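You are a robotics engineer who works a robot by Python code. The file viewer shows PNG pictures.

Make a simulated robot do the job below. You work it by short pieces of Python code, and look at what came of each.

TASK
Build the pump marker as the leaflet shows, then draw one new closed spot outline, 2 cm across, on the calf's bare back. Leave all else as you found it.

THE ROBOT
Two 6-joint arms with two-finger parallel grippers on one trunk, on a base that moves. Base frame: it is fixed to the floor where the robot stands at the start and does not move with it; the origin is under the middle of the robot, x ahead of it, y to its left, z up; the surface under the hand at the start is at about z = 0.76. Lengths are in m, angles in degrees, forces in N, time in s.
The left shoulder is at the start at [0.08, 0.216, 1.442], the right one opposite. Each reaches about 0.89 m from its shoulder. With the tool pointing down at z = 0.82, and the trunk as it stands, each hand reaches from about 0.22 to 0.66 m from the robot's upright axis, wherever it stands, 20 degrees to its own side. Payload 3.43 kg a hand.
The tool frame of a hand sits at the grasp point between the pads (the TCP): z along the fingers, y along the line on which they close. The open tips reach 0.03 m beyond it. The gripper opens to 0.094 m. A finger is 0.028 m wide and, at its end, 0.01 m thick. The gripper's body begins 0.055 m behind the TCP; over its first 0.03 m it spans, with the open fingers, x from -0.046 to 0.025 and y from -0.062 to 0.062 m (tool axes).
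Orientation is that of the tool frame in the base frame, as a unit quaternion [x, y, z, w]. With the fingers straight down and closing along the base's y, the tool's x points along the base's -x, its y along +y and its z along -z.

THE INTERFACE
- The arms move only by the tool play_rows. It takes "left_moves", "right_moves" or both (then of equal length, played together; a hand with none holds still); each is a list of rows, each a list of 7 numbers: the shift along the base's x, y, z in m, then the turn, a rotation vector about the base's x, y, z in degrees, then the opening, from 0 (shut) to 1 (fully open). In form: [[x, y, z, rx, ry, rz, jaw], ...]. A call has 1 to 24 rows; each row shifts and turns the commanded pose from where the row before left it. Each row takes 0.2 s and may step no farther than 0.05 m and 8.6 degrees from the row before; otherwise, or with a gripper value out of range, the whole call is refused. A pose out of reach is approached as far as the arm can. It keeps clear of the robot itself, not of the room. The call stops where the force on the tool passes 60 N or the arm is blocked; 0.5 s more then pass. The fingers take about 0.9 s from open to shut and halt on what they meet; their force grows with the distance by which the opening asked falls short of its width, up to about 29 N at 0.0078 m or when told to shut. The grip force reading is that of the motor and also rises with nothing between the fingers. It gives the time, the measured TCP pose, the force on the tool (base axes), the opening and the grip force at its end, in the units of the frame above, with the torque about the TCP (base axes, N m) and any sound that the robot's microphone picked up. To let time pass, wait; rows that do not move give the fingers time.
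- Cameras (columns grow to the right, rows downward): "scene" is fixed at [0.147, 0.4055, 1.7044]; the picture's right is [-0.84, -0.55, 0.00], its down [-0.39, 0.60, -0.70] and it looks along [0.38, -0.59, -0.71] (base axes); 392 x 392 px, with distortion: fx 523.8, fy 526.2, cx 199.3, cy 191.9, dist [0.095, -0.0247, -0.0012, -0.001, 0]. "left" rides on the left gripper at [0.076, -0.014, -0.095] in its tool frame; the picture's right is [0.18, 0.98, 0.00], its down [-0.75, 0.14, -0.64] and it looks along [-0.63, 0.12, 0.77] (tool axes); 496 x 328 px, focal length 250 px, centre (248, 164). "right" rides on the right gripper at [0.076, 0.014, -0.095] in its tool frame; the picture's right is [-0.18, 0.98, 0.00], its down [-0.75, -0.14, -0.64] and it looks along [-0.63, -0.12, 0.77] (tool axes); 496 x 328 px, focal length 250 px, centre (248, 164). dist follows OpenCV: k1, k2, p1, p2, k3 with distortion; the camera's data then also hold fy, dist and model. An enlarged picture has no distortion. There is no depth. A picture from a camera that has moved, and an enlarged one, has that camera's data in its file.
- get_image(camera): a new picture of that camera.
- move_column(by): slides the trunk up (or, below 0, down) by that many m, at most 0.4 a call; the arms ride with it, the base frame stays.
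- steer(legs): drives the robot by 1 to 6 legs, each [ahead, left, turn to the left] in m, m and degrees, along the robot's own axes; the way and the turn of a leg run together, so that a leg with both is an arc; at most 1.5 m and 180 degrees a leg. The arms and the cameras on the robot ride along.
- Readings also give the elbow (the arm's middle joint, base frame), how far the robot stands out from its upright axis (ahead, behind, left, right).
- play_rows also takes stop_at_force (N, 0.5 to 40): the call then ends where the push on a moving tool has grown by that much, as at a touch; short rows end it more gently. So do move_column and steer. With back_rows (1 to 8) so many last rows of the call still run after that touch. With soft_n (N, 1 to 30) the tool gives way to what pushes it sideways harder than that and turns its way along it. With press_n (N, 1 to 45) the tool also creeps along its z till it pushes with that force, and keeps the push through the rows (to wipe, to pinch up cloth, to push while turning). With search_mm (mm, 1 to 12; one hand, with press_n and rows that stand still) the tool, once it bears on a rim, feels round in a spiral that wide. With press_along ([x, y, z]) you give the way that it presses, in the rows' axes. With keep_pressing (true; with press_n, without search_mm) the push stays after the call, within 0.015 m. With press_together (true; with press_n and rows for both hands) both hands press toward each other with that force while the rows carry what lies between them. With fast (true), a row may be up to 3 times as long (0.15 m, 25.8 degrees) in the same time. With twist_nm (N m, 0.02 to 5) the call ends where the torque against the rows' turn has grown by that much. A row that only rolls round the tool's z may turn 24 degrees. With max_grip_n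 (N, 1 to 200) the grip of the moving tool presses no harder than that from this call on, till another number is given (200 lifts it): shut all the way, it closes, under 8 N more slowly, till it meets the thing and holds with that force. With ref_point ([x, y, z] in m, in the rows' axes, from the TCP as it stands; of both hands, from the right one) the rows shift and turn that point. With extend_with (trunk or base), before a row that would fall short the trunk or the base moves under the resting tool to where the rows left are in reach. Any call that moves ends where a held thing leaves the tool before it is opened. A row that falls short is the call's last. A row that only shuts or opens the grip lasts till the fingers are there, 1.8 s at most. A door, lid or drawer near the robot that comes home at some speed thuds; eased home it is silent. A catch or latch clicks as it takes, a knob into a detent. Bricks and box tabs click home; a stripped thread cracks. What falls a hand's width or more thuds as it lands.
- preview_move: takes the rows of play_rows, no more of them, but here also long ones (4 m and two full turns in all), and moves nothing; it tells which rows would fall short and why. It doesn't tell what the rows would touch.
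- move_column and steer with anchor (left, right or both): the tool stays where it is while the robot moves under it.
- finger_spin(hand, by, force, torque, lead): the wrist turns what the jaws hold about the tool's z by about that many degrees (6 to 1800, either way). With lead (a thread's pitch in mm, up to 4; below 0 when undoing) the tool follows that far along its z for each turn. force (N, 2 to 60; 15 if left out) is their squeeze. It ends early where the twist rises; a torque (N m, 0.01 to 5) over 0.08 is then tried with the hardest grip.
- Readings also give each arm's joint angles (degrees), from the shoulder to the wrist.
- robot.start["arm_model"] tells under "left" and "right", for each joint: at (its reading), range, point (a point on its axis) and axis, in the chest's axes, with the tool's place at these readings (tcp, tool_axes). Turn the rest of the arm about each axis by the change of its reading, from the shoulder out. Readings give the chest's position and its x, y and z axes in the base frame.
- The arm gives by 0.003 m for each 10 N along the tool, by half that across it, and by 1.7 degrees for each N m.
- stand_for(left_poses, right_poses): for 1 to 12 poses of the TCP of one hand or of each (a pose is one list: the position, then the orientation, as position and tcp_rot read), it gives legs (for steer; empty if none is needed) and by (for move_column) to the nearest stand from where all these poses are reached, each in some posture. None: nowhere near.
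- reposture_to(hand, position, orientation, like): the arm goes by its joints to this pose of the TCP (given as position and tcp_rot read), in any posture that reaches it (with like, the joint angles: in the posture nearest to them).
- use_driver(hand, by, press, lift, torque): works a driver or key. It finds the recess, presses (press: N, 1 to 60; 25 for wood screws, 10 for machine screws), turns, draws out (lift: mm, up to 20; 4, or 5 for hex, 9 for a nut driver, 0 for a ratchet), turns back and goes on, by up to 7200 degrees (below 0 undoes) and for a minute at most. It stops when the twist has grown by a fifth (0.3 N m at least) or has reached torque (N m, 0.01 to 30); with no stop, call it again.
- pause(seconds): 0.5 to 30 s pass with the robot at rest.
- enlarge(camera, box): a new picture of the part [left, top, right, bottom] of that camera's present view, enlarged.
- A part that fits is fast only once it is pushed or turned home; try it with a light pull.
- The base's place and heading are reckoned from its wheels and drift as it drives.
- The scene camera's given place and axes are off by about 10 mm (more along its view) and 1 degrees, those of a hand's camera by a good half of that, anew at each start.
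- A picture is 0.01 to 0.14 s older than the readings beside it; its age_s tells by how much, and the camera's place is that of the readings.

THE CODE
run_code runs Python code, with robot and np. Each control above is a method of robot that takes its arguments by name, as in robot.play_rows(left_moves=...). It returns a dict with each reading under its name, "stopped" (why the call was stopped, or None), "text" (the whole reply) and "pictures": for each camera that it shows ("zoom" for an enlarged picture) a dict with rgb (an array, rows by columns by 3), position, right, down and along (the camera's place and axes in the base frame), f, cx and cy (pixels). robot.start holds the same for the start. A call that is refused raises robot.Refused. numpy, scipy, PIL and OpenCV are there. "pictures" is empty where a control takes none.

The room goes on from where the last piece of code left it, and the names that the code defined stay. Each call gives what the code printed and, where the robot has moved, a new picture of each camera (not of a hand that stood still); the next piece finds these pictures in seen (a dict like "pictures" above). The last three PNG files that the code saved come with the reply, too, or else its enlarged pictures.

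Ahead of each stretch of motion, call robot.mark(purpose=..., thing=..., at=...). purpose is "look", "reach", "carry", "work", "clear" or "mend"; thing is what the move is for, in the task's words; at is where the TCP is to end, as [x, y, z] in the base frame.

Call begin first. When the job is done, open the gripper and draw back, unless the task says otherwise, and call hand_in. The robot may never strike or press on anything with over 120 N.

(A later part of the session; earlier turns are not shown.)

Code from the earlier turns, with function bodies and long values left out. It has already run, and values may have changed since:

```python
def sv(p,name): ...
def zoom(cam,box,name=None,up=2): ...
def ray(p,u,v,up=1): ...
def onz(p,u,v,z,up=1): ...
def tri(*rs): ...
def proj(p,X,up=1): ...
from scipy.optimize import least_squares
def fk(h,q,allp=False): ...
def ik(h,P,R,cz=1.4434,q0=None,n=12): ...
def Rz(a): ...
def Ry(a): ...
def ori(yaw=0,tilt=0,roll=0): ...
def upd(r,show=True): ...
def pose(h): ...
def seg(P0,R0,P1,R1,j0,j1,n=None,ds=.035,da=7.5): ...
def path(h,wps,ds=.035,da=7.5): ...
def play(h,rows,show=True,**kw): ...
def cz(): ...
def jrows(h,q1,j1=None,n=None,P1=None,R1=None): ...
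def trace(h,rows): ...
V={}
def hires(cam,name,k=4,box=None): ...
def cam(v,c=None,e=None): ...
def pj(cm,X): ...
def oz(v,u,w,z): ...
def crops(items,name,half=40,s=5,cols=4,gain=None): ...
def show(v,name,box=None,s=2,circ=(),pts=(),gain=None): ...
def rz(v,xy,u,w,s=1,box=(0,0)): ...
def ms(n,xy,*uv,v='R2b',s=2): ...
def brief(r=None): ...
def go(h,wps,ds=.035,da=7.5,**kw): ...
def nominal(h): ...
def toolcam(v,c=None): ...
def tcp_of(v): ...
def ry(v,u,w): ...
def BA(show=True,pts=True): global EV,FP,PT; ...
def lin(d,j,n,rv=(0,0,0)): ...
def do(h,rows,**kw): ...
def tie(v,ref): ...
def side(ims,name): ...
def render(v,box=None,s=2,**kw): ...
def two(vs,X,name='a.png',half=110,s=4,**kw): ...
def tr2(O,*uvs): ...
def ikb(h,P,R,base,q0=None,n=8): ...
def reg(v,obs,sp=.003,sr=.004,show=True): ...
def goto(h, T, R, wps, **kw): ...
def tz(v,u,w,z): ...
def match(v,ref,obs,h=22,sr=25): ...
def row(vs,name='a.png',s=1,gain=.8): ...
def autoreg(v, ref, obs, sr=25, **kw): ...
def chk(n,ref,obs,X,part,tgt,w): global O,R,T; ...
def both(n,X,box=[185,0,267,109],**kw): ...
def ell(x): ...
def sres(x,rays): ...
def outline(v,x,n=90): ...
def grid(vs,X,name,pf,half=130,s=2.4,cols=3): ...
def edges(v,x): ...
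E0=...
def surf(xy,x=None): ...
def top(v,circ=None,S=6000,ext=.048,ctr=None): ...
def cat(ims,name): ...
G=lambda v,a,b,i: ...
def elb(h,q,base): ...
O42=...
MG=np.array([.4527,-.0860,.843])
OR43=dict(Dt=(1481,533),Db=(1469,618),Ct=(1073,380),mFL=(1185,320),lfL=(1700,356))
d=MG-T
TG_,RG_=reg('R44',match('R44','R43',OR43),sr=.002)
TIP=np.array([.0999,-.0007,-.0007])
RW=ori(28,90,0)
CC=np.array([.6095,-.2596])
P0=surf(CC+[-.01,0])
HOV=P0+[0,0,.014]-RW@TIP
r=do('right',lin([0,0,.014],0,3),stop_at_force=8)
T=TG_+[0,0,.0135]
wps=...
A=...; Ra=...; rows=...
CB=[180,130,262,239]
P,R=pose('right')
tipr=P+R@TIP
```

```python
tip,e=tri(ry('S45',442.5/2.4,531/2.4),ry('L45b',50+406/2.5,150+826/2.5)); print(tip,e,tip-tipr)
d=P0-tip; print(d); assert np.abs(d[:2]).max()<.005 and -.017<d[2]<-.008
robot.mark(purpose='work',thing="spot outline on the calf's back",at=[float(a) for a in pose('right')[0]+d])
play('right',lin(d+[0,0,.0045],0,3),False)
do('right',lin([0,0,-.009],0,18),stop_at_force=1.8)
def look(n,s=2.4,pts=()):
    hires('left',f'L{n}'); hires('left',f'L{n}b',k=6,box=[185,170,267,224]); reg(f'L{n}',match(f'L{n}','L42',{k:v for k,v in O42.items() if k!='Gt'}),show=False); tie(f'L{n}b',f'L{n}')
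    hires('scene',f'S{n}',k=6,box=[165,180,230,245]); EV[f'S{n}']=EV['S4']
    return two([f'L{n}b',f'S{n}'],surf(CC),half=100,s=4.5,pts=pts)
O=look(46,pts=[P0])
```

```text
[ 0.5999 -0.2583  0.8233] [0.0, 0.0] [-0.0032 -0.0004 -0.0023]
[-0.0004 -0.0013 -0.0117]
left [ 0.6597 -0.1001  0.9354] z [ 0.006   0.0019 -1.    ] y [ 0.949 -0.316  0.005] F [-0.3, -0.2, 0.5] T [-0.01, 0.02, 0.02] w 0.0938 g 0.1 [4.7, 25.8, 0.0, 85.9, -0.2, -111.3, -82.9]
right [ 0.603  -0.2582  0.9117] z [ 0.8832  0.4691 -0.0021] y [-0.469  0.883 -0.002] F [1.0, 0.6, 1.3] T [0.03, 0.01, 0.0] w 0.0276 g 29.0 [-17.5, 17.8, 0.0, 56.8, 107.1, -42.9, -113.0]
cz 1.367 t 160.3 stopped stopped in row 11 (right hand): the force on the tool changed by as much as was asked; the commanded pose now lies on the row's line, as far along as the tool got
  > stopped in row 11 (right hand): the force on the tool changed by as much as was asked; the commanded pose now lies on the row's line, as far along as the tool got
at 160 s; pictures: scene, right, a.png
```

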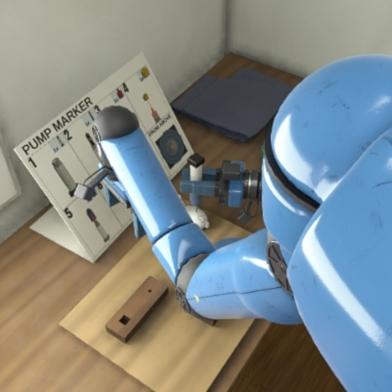

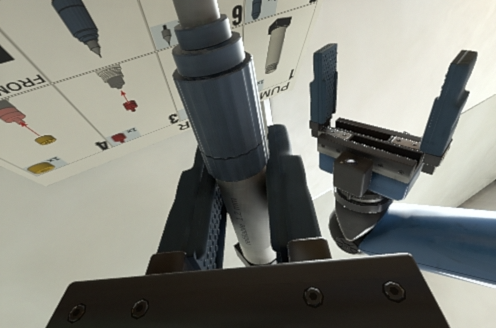

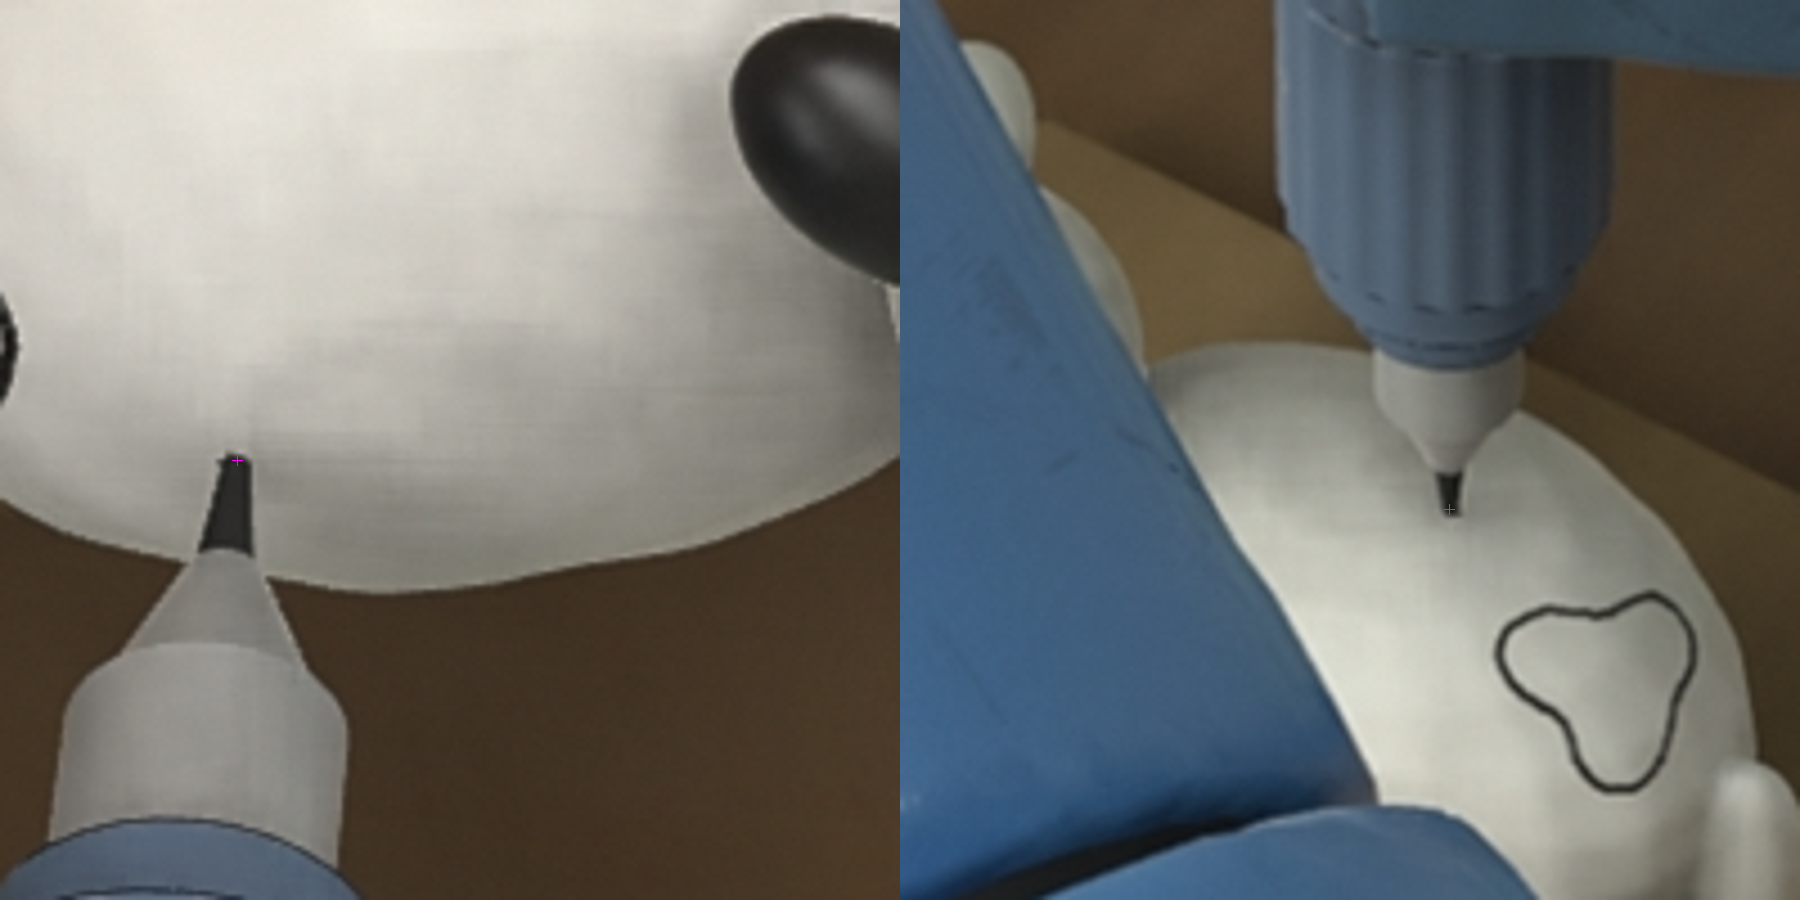

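```python
RAD=.0099; CC=P0[:2]+[RAD-.0002,0]
def cp(a,r=None): 
    r=RAD if r is None else r; return surf(CC+r*np.array([-np.cos(np.radians(a)),np.sin(np.radians(a))]))
def arc(a0,a1,n,corr=(0,0,0)):
    A=np.linspace(a0,a1,n+1); return [[*map(float,cp(A[i+1])-cp(A[i])+np.array(corr)/n),0.,0.,0.,0.] for i in range(n)]
do('right',arc(0,60,8),press_n=2,press_along=[0,0,-1])
RING=[cp(a) for a in range(0,360,30)]
O=look(47,pts=RING)
```

```text
left [ 0.6598 -0.1001  0.9354] z [ 0.006   0.0019 -1.    ] y [ 0.949 -0.316  0.005] F [0.0, -0.1, -0.3] T [0.0, 0.01, -0.02] w 0.0938 g 0.0 [4.7, 25.8, 0.0, 85.9, -0.2, -111.3, -82.9]
right [ 0.6066 -0.2488  0.9109] z [ 0.883   0.4694 -0.0034] y [-0.469  0.883 -0.002] F [-0.5, -0.5, 0.5] T [0.0, 0.08, -0.03] w 0.0276 g 28.8 [-18.7, 18.3, 0.0, 55.7, 108.2, -41.9, -114.1]
cz 1.367 t 162.3 stopped None
at 162 s; pictures: scene, right, a.png
```

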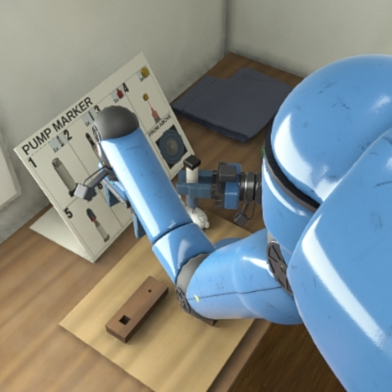

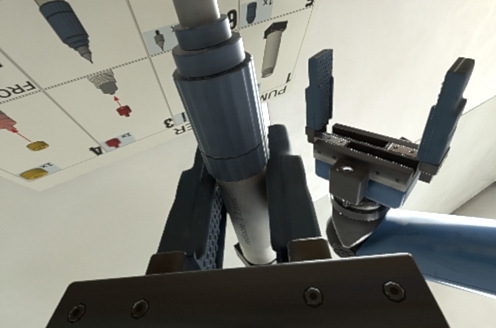

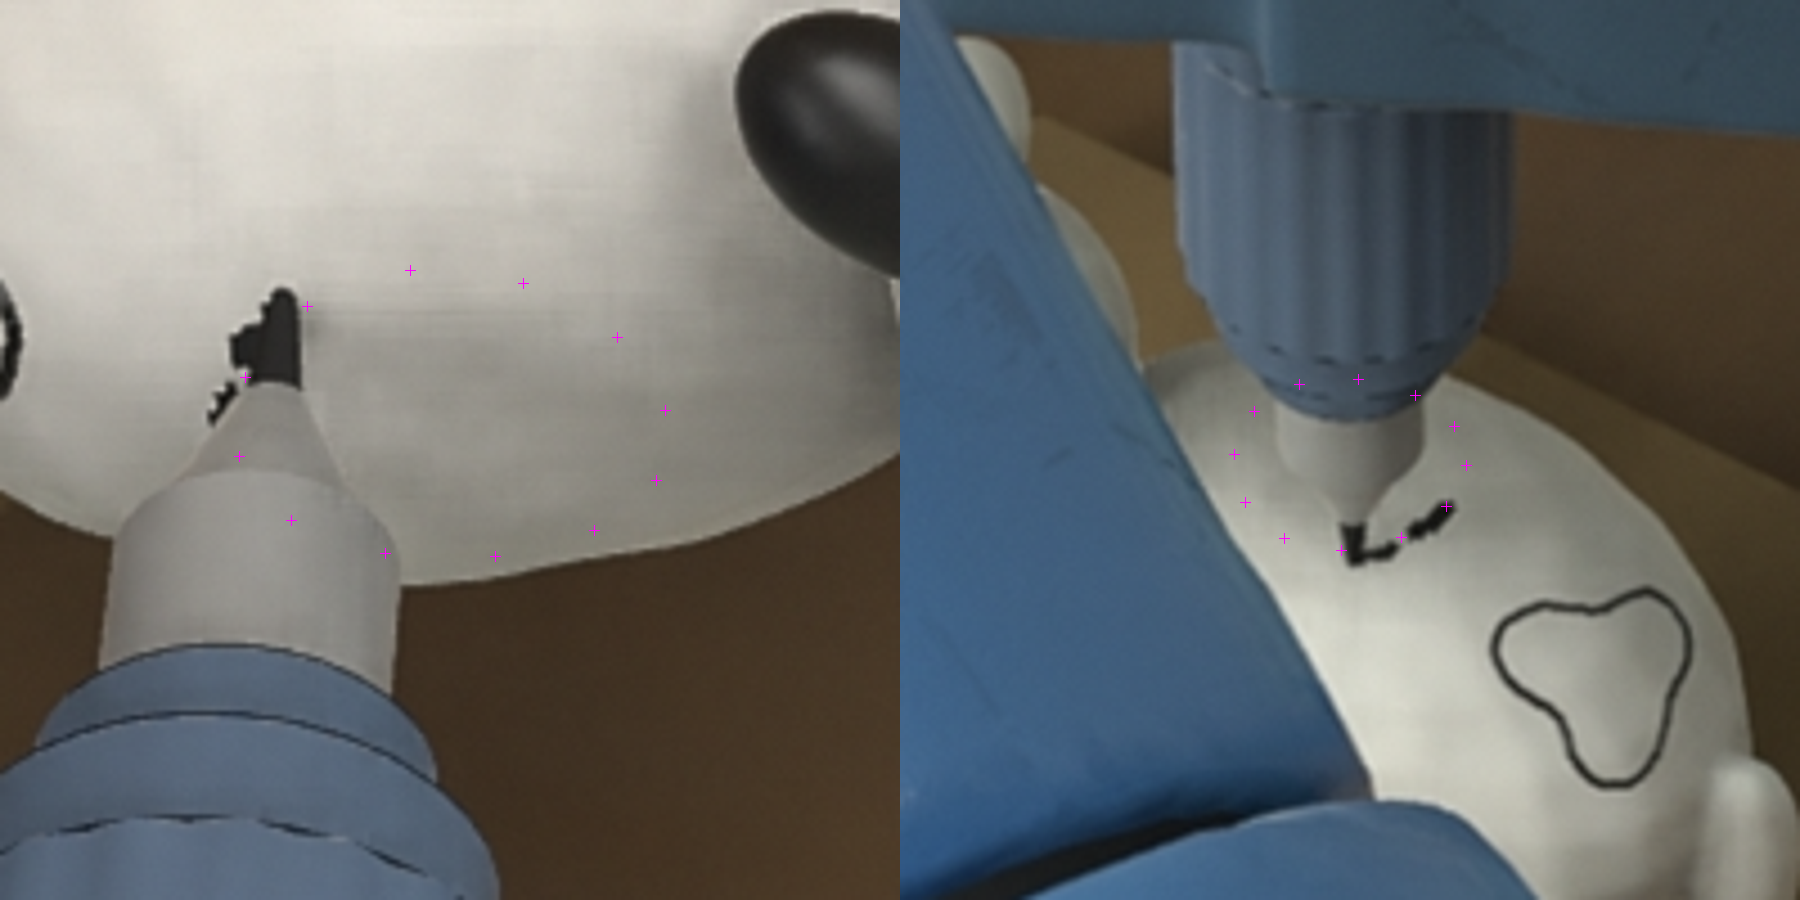

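```python
tip,e=tr2(O,(283,299),(1355,556)); err=cp(60)-tip; print(tip,e,err); assert np.abs(err).max()<.003
do('right',arc(60,135,10,corr=err*[.7,.7,0]),press_n=3.2,press_along=[0,0,-1])
O=look(48,pts=RING)
```

```text
[ 0.6031 -0.2513  0.8102] [0.0002, 0.0002] [0.0011 0.0002 0.0005]
left [ 0.6597 -0.0999  0.9355] z [ 0.0044  0.0007 -1.    ] y [ 0.949 -0.316  0.004] F [-0.2, -0.4, 0.2] T [0.01, -0.03, 0.0] w 0.0938 g 0.0 [4.7, 25.8, 0.0, 85.9, -0.2, -111.3, -82.9]
right [ 0.6193 -0.2508  0.9116] z [0.8844 0.4666 0.0014] y [-0.467  0.884 -0.   ] F [-0.3, 1.0, 1.9] T [0.11, -0.02, -0.01] w 0.0276 g 29.0 [-18.9, 21.4, 0.0, 50.9, 110.4, -42.5, -116.8]
cz 1.3669 t 164.6 stopped None
at 165 s; pictures: scene, right, a.png
```

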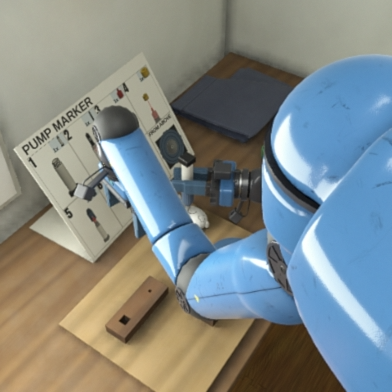

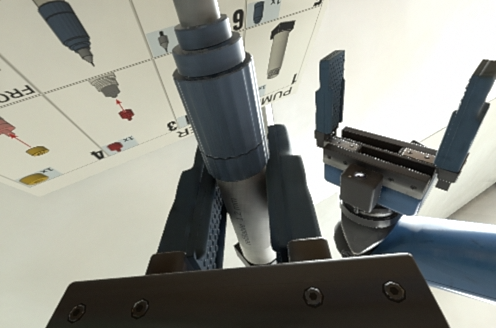

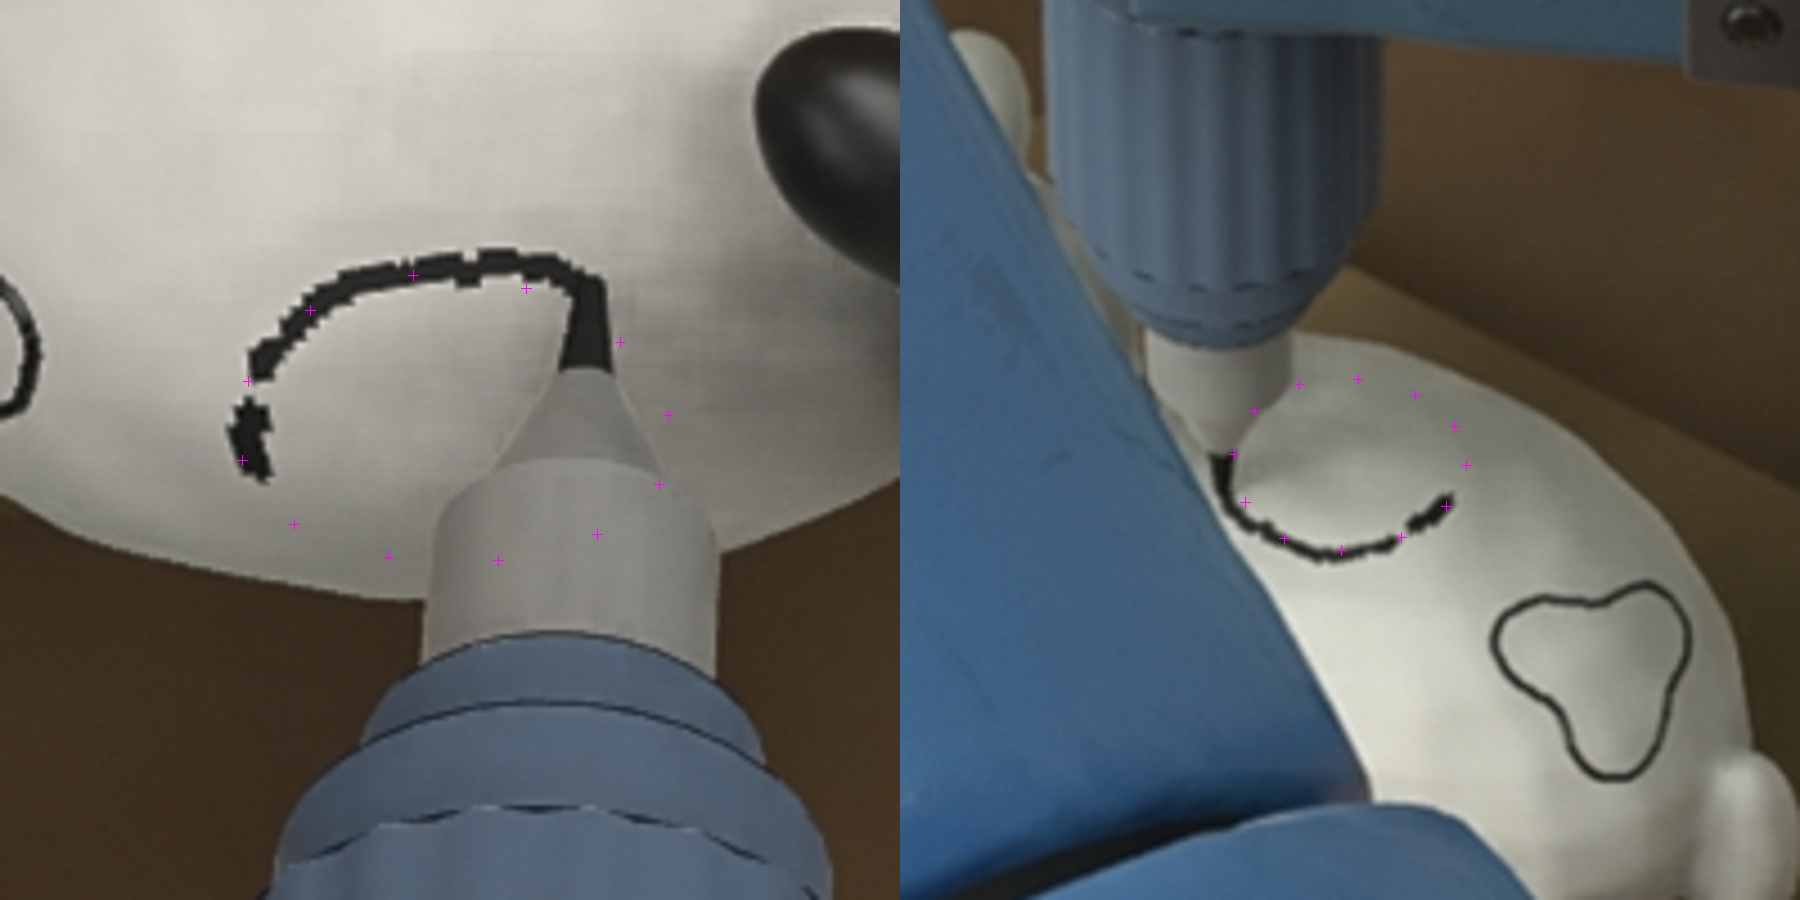

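```python
CF={'ear':((958,767),.8173),'eye':((1020,766),.817),'wear':((1060,835),.8163),'leg1':((797,675),.776),'leg2':((1016,650),.776),'nose':((1055,732),.806),'spot':((812,790),.805)}
CP={n:oz('L45',*uv,z) for n,(uv,z) in CF.items()}
SP=np.array([.5815,-.2585,.8035]); su=pj(cam('S46',e=EV['S46']),SP)
def mv(X,x): return (np.array(X)-E0[:3])@Rz(x[2]).T+E0[:3]+[x[0],x[1],0]
def unmv(X,x): return (np.array(X)-E0[:3]-[x[0],x[1],0])@Rz(x[2])+E0[:3]
def calf(n):
    m=match(f'L{n}','L45',{k:v[0] for k,v in CF.items()},h=16,sr=25); ms_=match(f'S{n}','S46',{'s':su},h=26,sr=25)
    def f(x): return np.r_[np.concatenate([pj(cam(f'L{n}',e=EV[f'L{n}']),mv(CP[k],x))-m[k] for k in m]),(pj(cam(f'S{n}',e=EV[f'S{n}']),mv(SP,x))-ms_['s'])*2 if ms_ else []]
    s=least_squares(f,[0,0,0],x_scale=[.001,.001,1],loss='soft_l1'); print('calf',s.x,list(m),s.fun.round(1)); return s.x
calf(47); X=calf(48)
tip,e=tr2(O,(591,288),(1224,486)); tc=unmv(tip,X); err=cp(135)-tc; print(tip,e,'err',err,'radius',np.linalg.norm(tc[:2]-CC))
```

```text
calf [-0.0001  0.     -0.0245] ['ear', 'eye', 'wear', 'leg1', 'leg2', 'nose', 'spot'] [ 0.5  0.1  0.2 -0.   0.3 -0.  -0.   0.2  0.3  0.  -0.2 -0.3 -0.3  0.2
  0.3  0.3]
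calf [ 0.0004 -0.0006  0.011 ] ['ear', 'eye', 'wear', 'leg1', 'leg2', 'nose', 'spot'] [ 0.1 -0.2 -0.1 -0.1 -0.2 -0.3 -0.1  0.1  0.   0.2  0.3  0.1 -0.1  0.
 -0.  -0.1]
[ 0.6169 -0.2518  0.8103] [0.0, 0.0] err [-0.0003 -0.0014  0.0006] radius 0.011150788905279253
at 165 s; pictures: none, as the robot has not moved
```

```python
do('right',arc(135,225,12,corr=err*[.7,.4,0]+[-.0002,0,0]),press_n=3.0,press_along=[0,0,-1])
def look2(n):
    global O,X
    look(n); X=calf(n); O=two([f'L{n}b',f'S{n}'],surf(CC),half=100,s=4.5,pts=[mv(p,X) for p in RING])
look2(49)
```

```text
left [ 0.6597 -0.0997  0.9355] z [ 0.0044  0.0007 -1.    ] y [ 0.949 -0.316  0.004] F [-0.3, 0.3, 0.3] T [0.0, 0.0, 0.04] w 0.0938 g 0.1 [4.7, 25.8, 0.0, 85.9, -0.2, -111.3, -82.9]
right [ 0.6196 -0.2644  0.9124] z [0.883  0.4694 0.0027] y [-0.469  0.883 -0.001] F [1.2, 2.2, 2.8] T [0.21, -0.08, 0.0] w 0.0272 g 29.3 [-17.2, 22.0, 0.0, 49.9, 109.9, -44.2, -116.7]
cz 1.367 t 167.3 stopped None
calf [-0.001  -0.0079 -0.0138] ['ear', 'eye', 'wear', 'leg1', 'leg2', 'nose', 'spot'] [ 0.1 -0.2  0.2 -0.1  0.4 -0.  -0.5  0.2  0.4  0.2  0.3 -0.3  0.   0.2
  0.6  0.6]
at 167 s; pictures: scene, right, a.png
```

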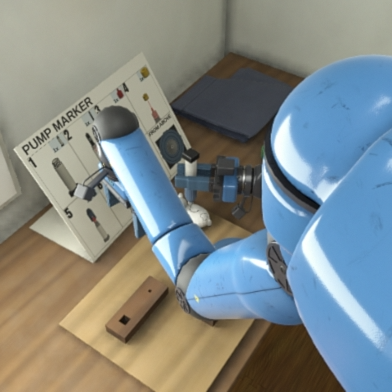

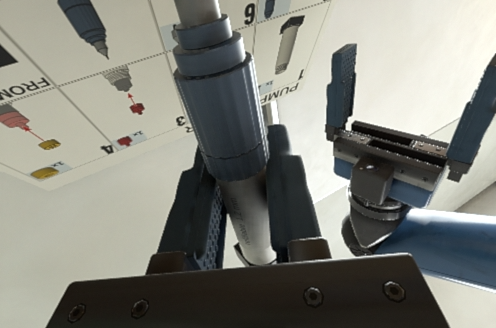

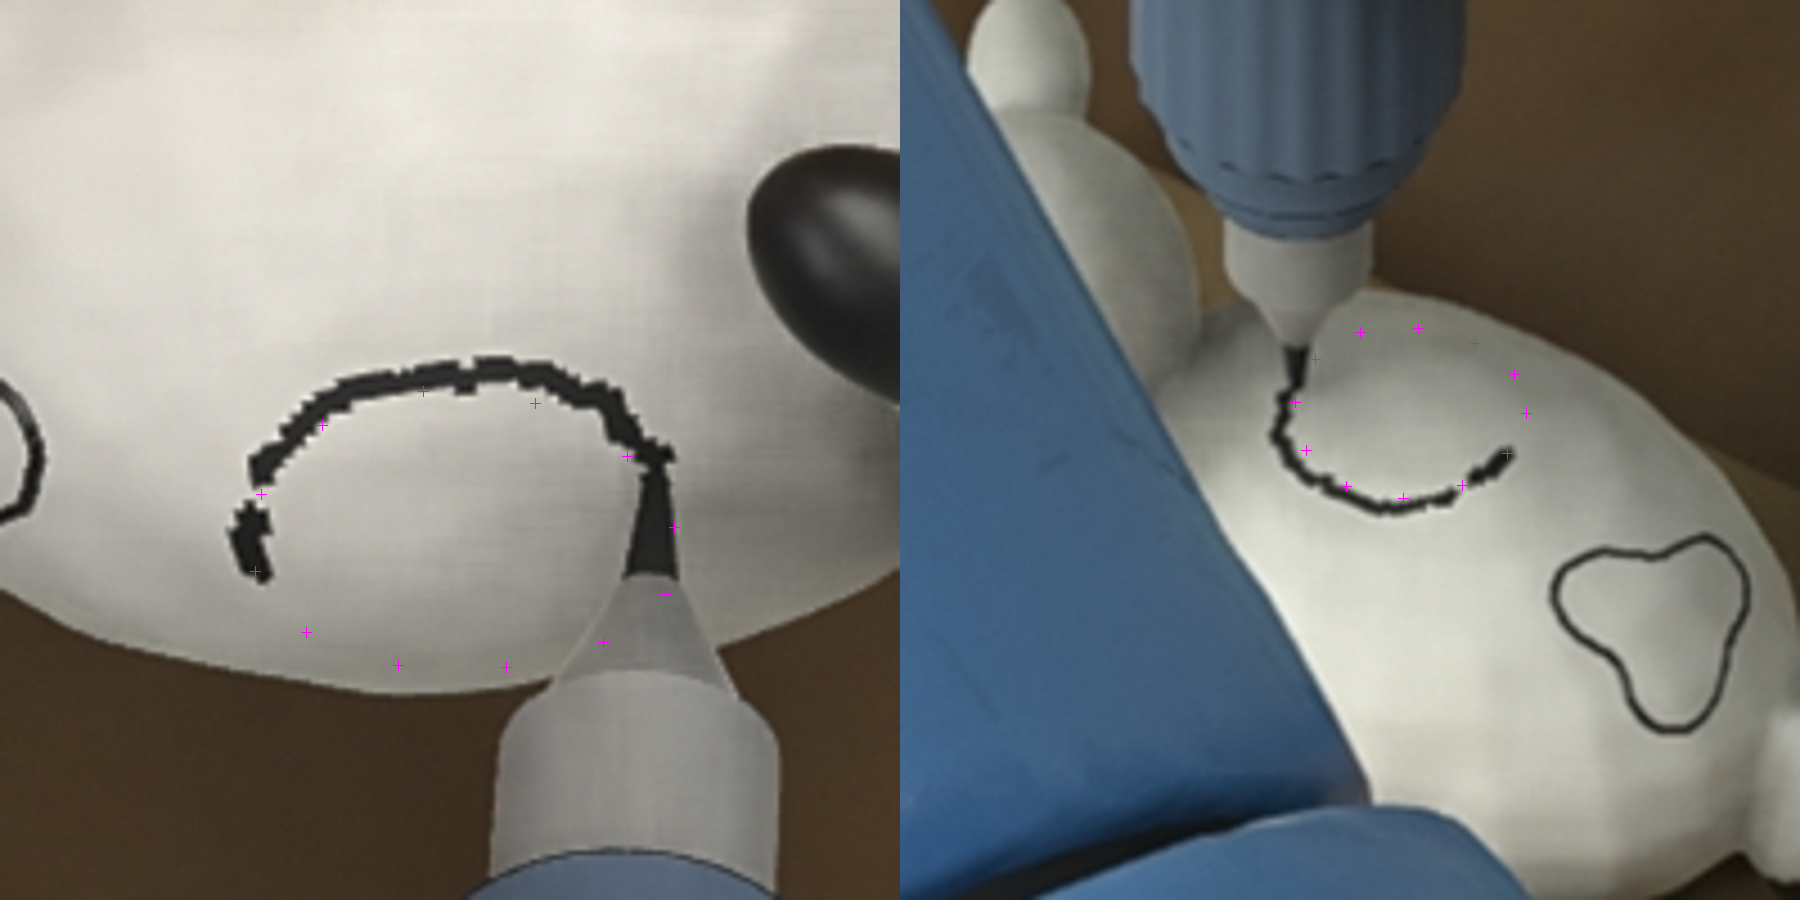

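```python
def onsurf(v,u,w,X):
    o,d=ry(v,u,w); o=unmv(o,X); d=d@Rz(X[2]); c,a,Rm=ell(E0); o2=(o-c)@Rm/a; d2=d@Rm/a; A=d2@d2; Bq=o2@d2; D=Bq**2-A*(o2@o2-1); return o+d*(-Bq-np.sqrt(max(D,0)))/A
def where(uvL,uvS):
    tip,e=tr2(O,uvL,uvS); tc=unmv(tip,X); v=tc[:2]-CC; a=np.degrees(np.arctan2(v[1],-v[0]))%360
    print('tip',tc,e,'angle',round(a,1),'r',np.linalg.norm(v).round(4),'dz',(tc[2]-surf(tc[:2])[2]).round(4)); return tc,a,np.linalg.norm(v)
def step(a,r,a1,r1,press=1.5,ds=.0005):
    n=int(np.ceil(np.radians(abs(a1-a))*RAD/ds)); A=np.linspace(a,a1,n+1); Rr=np.linspace(r,r1,n+1); Q=np.array([mv(cp(A[i],Rr[i]),X) for i in range(n+1)])
    return do('right',[[*map(float,q),0.,0.,0.,0.] for q in np.diff(Q,axis=0)],press_n=press,press_along=[0,0,-1])
tc,a,r=where((657,480),(1298,380))
step(a,r,a+30,.0098)
look2(50)
```

```text
tip [ 0.6189 -0.2566  0.8112] [0.0002, 0.0002] angle 162.9 r 0.0101 dz 0.0
left [ 0.6599 -0.1     0.9353] z [ 0.0044  0.0007 -1.    ] y [ 0.949 -0.316  0.004] F [-0.3, -0.3, 0.0] T [0.01, -0.01, -0.01] w 0.0938 g 0.1 [4.7, 25.8, 0.0, 85.9, -0.2, -111.3, -82.9]
right [ 0.6191 -0.2704  0.9122] z [0.8844 0.4667 0.0007] y [-0.467  0.884 -0.003] F [1.0, 0.3, 0.1] T [0.02, -0.03, 0.03] w 0.0272 g 28.9 [-16.5, 22.0, 0.0, 50.1, 109.1, -44.7, -116.1]
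cz 1.367 t 169.7 stopped None
calf [-0.0015 -0.0081 -0.0222] ['ear', 'eye', 'wear', 'leg1', 'leg2', 'nose', 'spot'] [ 0.6  0.   0.4 -0.1  0.8  0.1 -0.6  0.4  0.5  0.2  0.2 -0.7 -0.1  0.2
  1.1  1.6]
at 170 s; pictures: scene, right, a.png
```

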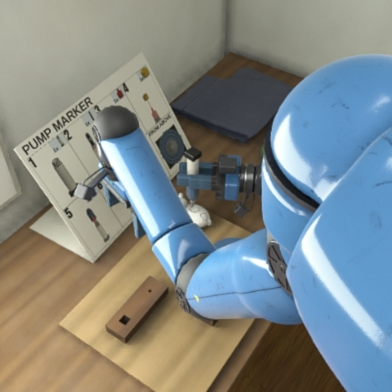

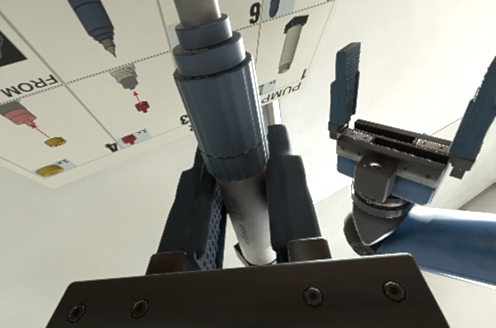

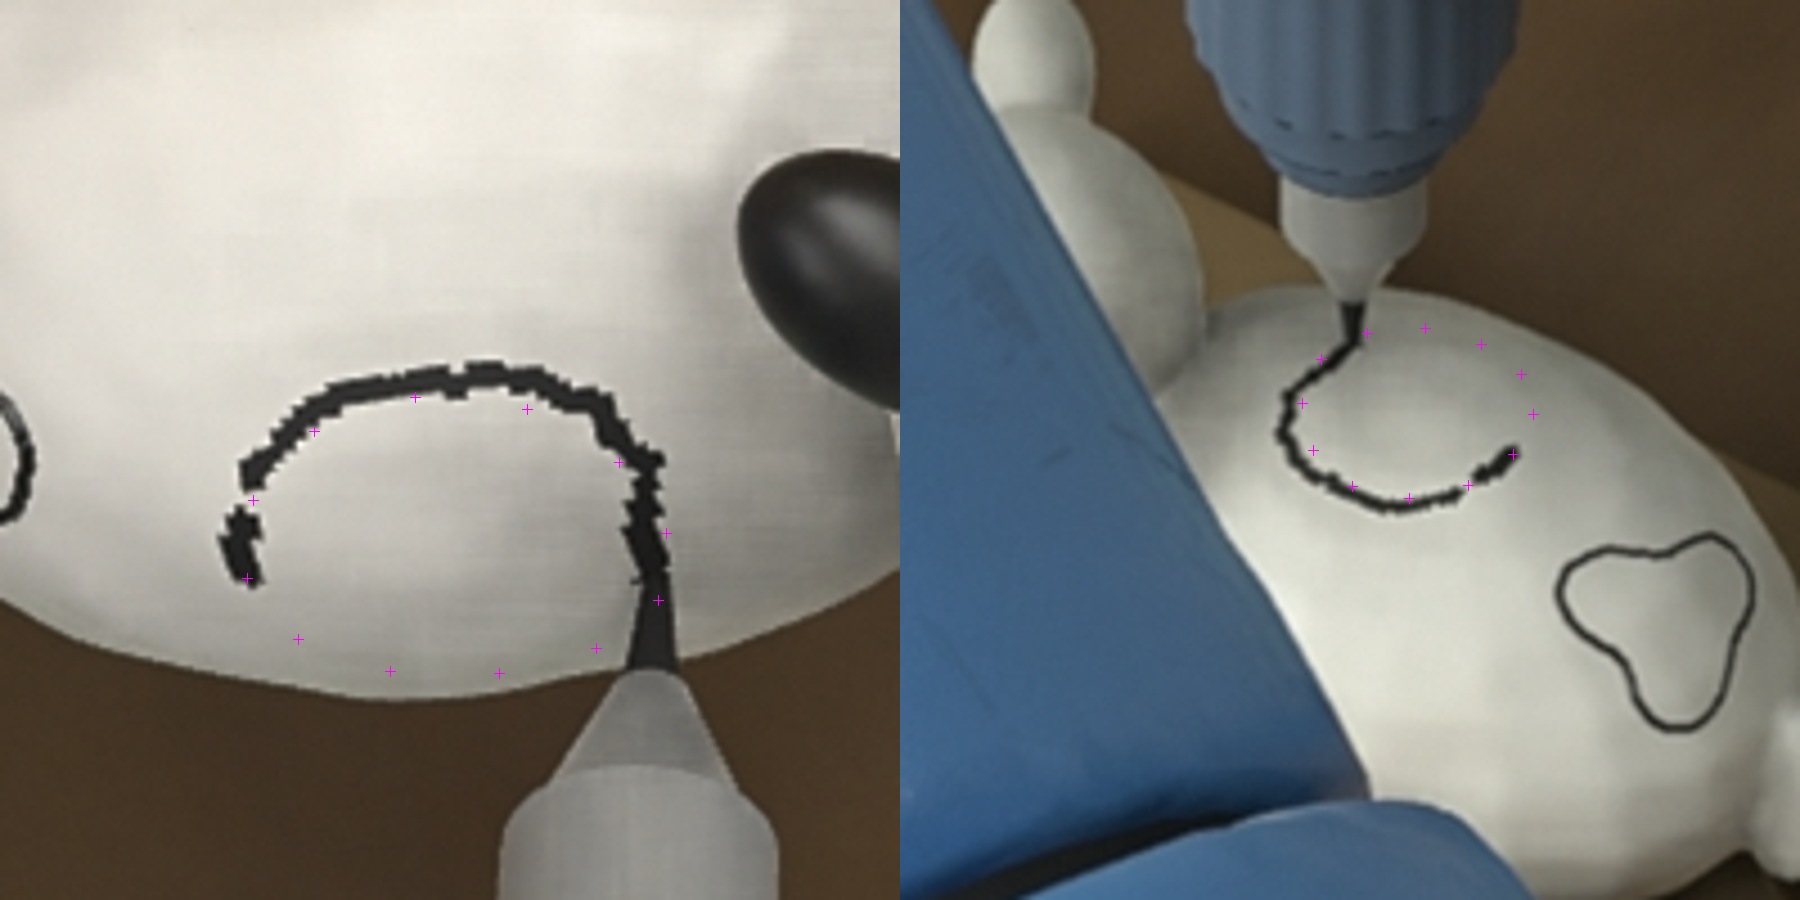

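```python
tc,a,r=where((655,579),(1355,336))
step(a,r,a+55,.0091)
look2(51)
```

```text
tip [ 0.618  -0.2631  0.8114] [0.0003, 0.0003] angle 201.4 r 0.0095 dz 0.0001
left [ 0.6599 -0.1001  0.9353] z [ 0.006   0.0019 -1.    ] y [ 0.949 -0.316  0.005] F [-0.3, 0.2, 0.1] T [0.01, 0.0, 0.0] w 0.0938 g 0.0 [4.7, 25.8, 0.0, 85.9, -0.2, -111.3, -82.9]
right [ 0.6131 -0.2748  0.9117] z [ 0.8843  0.4669 -0.0014] y [-0.467  0.884 -0.005] F [0.4, -0.8, 1.1] T [-0.02, -0.02, 0.02] w 0.0272 g 29.5 [-15.5, 21.0, 0.0, 51.5, 108.0, -45.4, -115.2]
cz 1.367 t 174.0 stopped None
calf [-0.0014 -0.0083 -0.0232] ['ear', 'eye', 'wear', 'leg1', 'leg2', 'nose', 'spot'] [ 0.2  0.   0.3 -0.1  0.8  0.  -0.4  0.3  0.5  0.2  0.2 -0.7 -0.1  0.
  0.9  0.9]
at 174 s; pictures: scene, right, a.png
```

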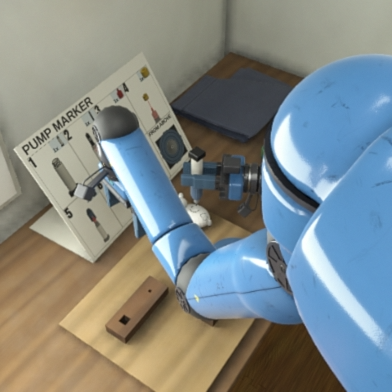

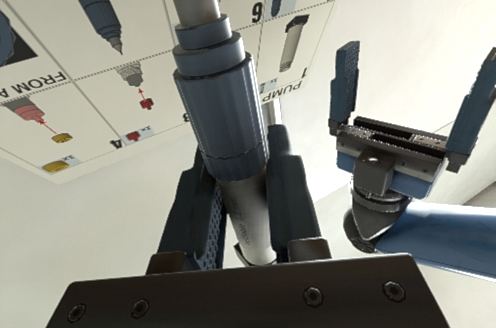

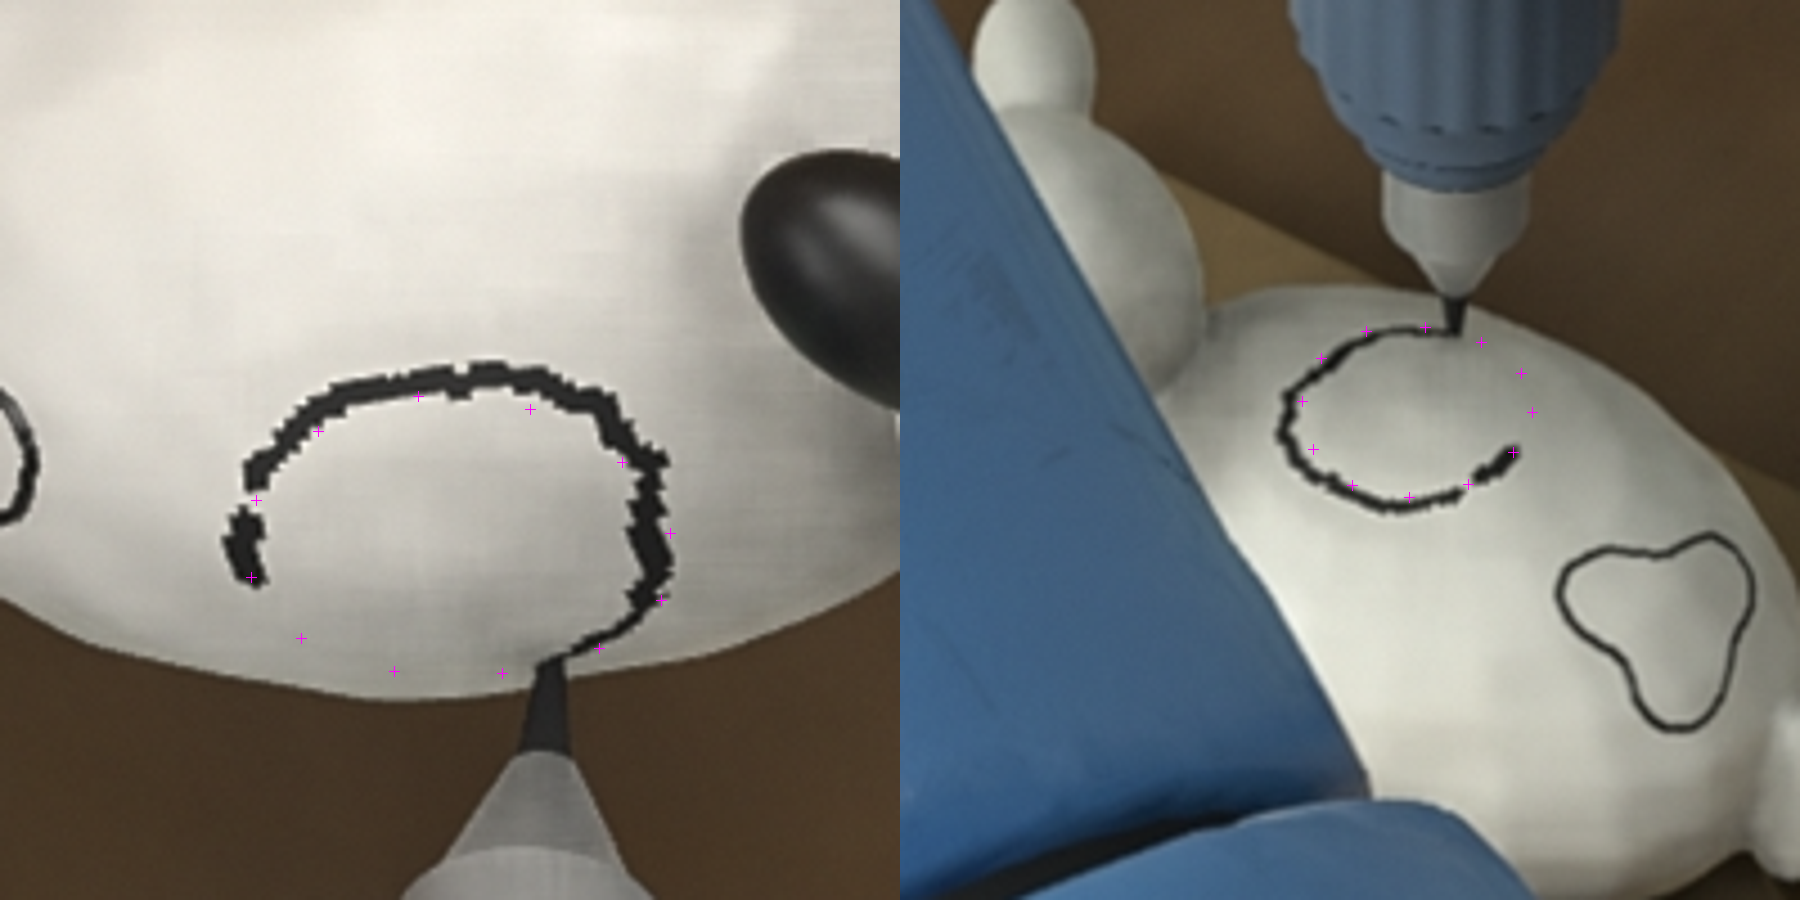

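```python
tc,a,r=where((551,662),(1455,331))
step(a,r,a+60,.0094)
look2(52)
```

```text
tip [ 0.6117 -0.2691  0.8105] [0.0002, 0.0002] angle 255.2 r 0.0098 dz 0.0001
left [ 0.6598 -0.1002  0.9354] z [ 0.006   0.0019 -1.    ] y [ 0.949 -0.316  0.005] F [-0.1, 0.6, -0.4] T [0.02, 0.01, 0.01] w 0.0938 g 0.1 [4.7, 25.8, 0.0, 85.9, -0.2, -111.4, -82.9]
right [ 0.6029 -0.274   0.9127] z [ 0.8838  0.4679 -0.0031] y [-0.468  0.884 -0.007] F [0.9, -2.0, 1.2] T [-0.13, -0.03, -0.05] w 0.0272 g 28.9 [-15.6, 18.8, 0.0, 55.0, 106.7, -44.9, -113.5]
cz 1.367 t 178.5 stopped None
calf [-0.0018 -0.0071 -1.0351] ['ear', 'eye', 'wear', 'leg1', 'leg2', 'nose', 'spot'] [-0.2 -0.2  0.  -0.1  0.3 -0.3 -0.4  0.4  0.3  0.2  0.7  0.1  0.2  0.3
  0.3  0.8]
at 179 s; pictures: scene, right, a.png
```

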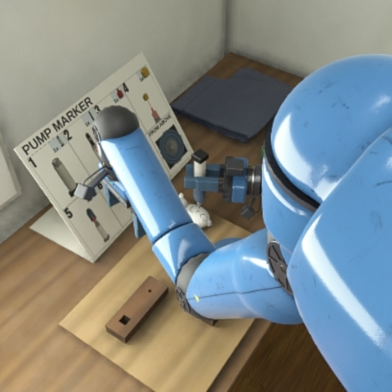

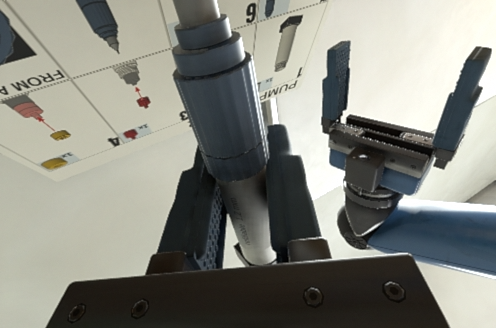

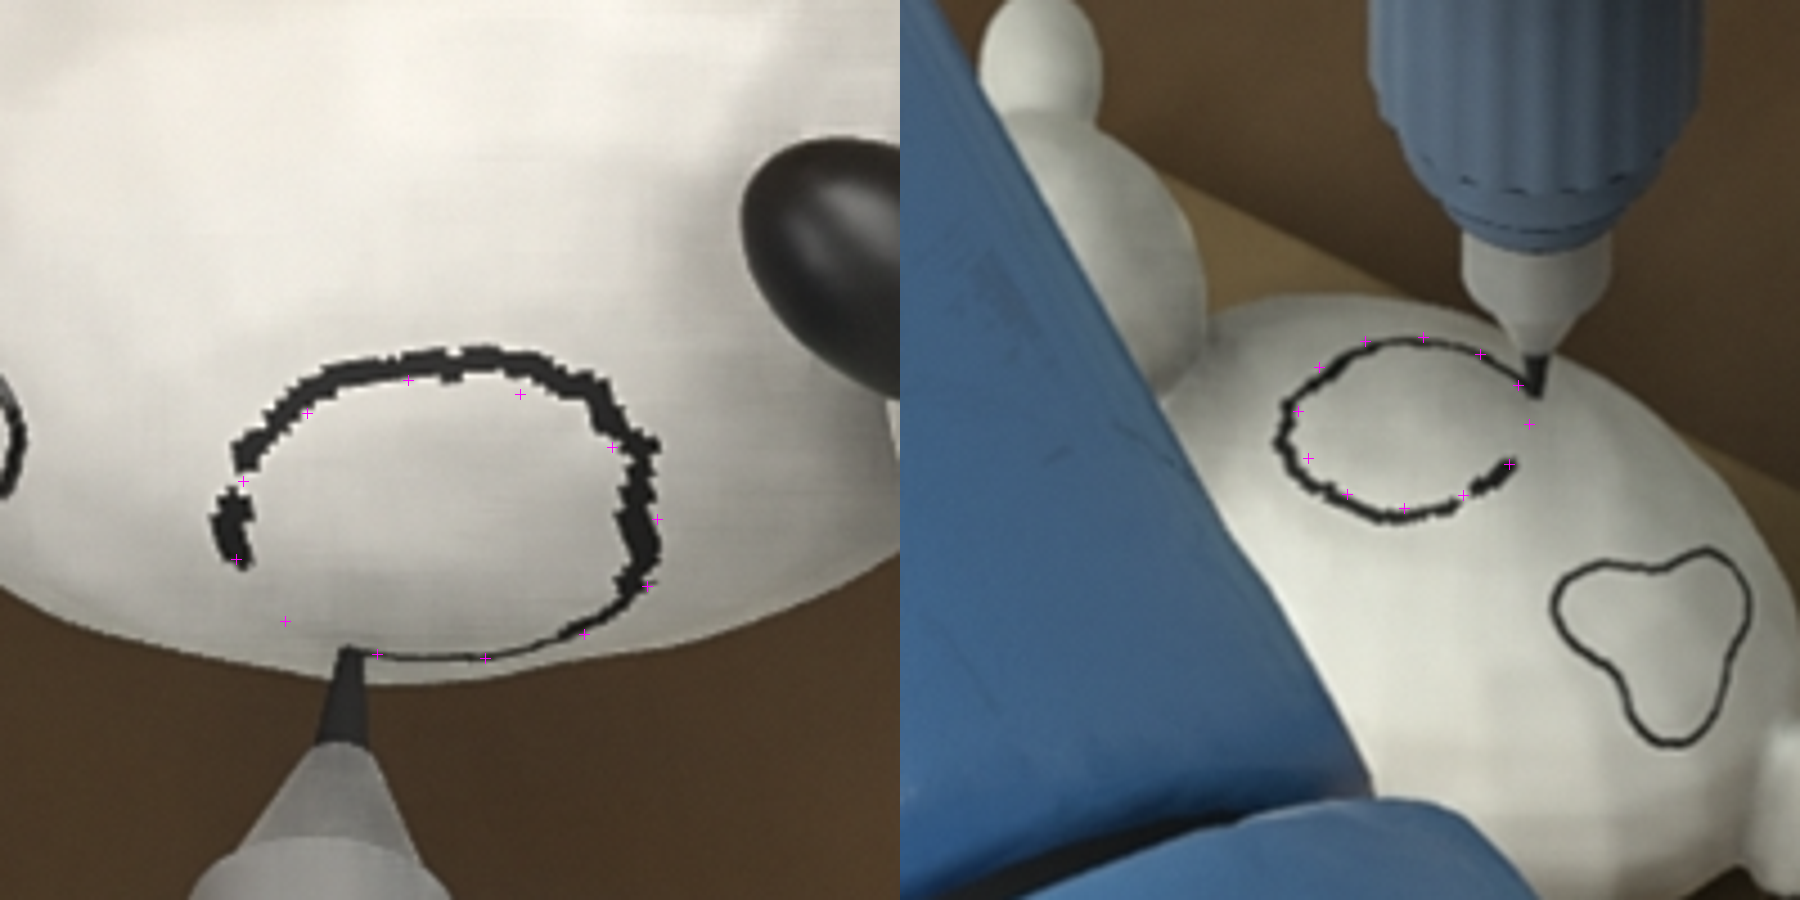

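```python
tc,a,r=where((351,654),(1537,390))
for nm,uvL,uvS in [('start',(240,558),(1509,465)),('gap a',(233,500),(1478,488)),('gap b',(246,460),(1450,507))]: print(nm,end=' '); where(uvL,uvS)
step(a,r,345,.0096,press=1.1)
look2(53)
```

```text
tip [ 0.6029 -0.2689  0.8101] [0.0002, 0.0002] angle 304.2 r 0.0113 dz -0.0002
start tip [ 0.5994 -0.2597  0.8113] [0.0, 0.0] angle 359.3 r 0.0098 dz -0.0002
gap a tip [ 0.5999 -0.2558  0.8114] [0.0001, 0.0001] angle 22.2 r 0.01 dz 0.0001
gap b tip [ 0.601  -0.2532  0.8111] [0.0001, 0.0001] angle 38.0 r 0.0104 dz 0.0002
left [ 0.6597 -0.1001  0.9355] z [ 0.006   0.0019 -1.    ] y [ 0.949 -0.316  0.005] F [0.6, -0.3, 1.0] T [0.03, 0.0, -0.04] w 0.0938 g 0.1 [4.7, 25.8, 0.0, 85.9, -0.2, -111.3, -82.9]
right [ 0.5999 -0.266   0.9134] z [ 0.8843  0.4669 -0.0041] y [-0.467  0.884 -0.005] F [0.1, -0.7, 0.7] T [-0.07, 0.01, -0.04] w 0.0272 g 28.8 [-16.4, 17.7, 0.0, 57.0, 106.3, -43.9, -112.5]
cz 1.367 t 181.7 stopped None
calf [-0.0019 -0.0069 -1.3667] ['ear', 'eye', 'wear', 'leg1', 'leg2', 'nose', 'spot'] [-0.2 -0.1 -0.  -0.   0.5  0.1 -0.4  0.2  0.4  0.2  0.6 -0.3  0.4  0.1
  0.6  0.8]
at 182 s; pictures: scene, right, a.png
```

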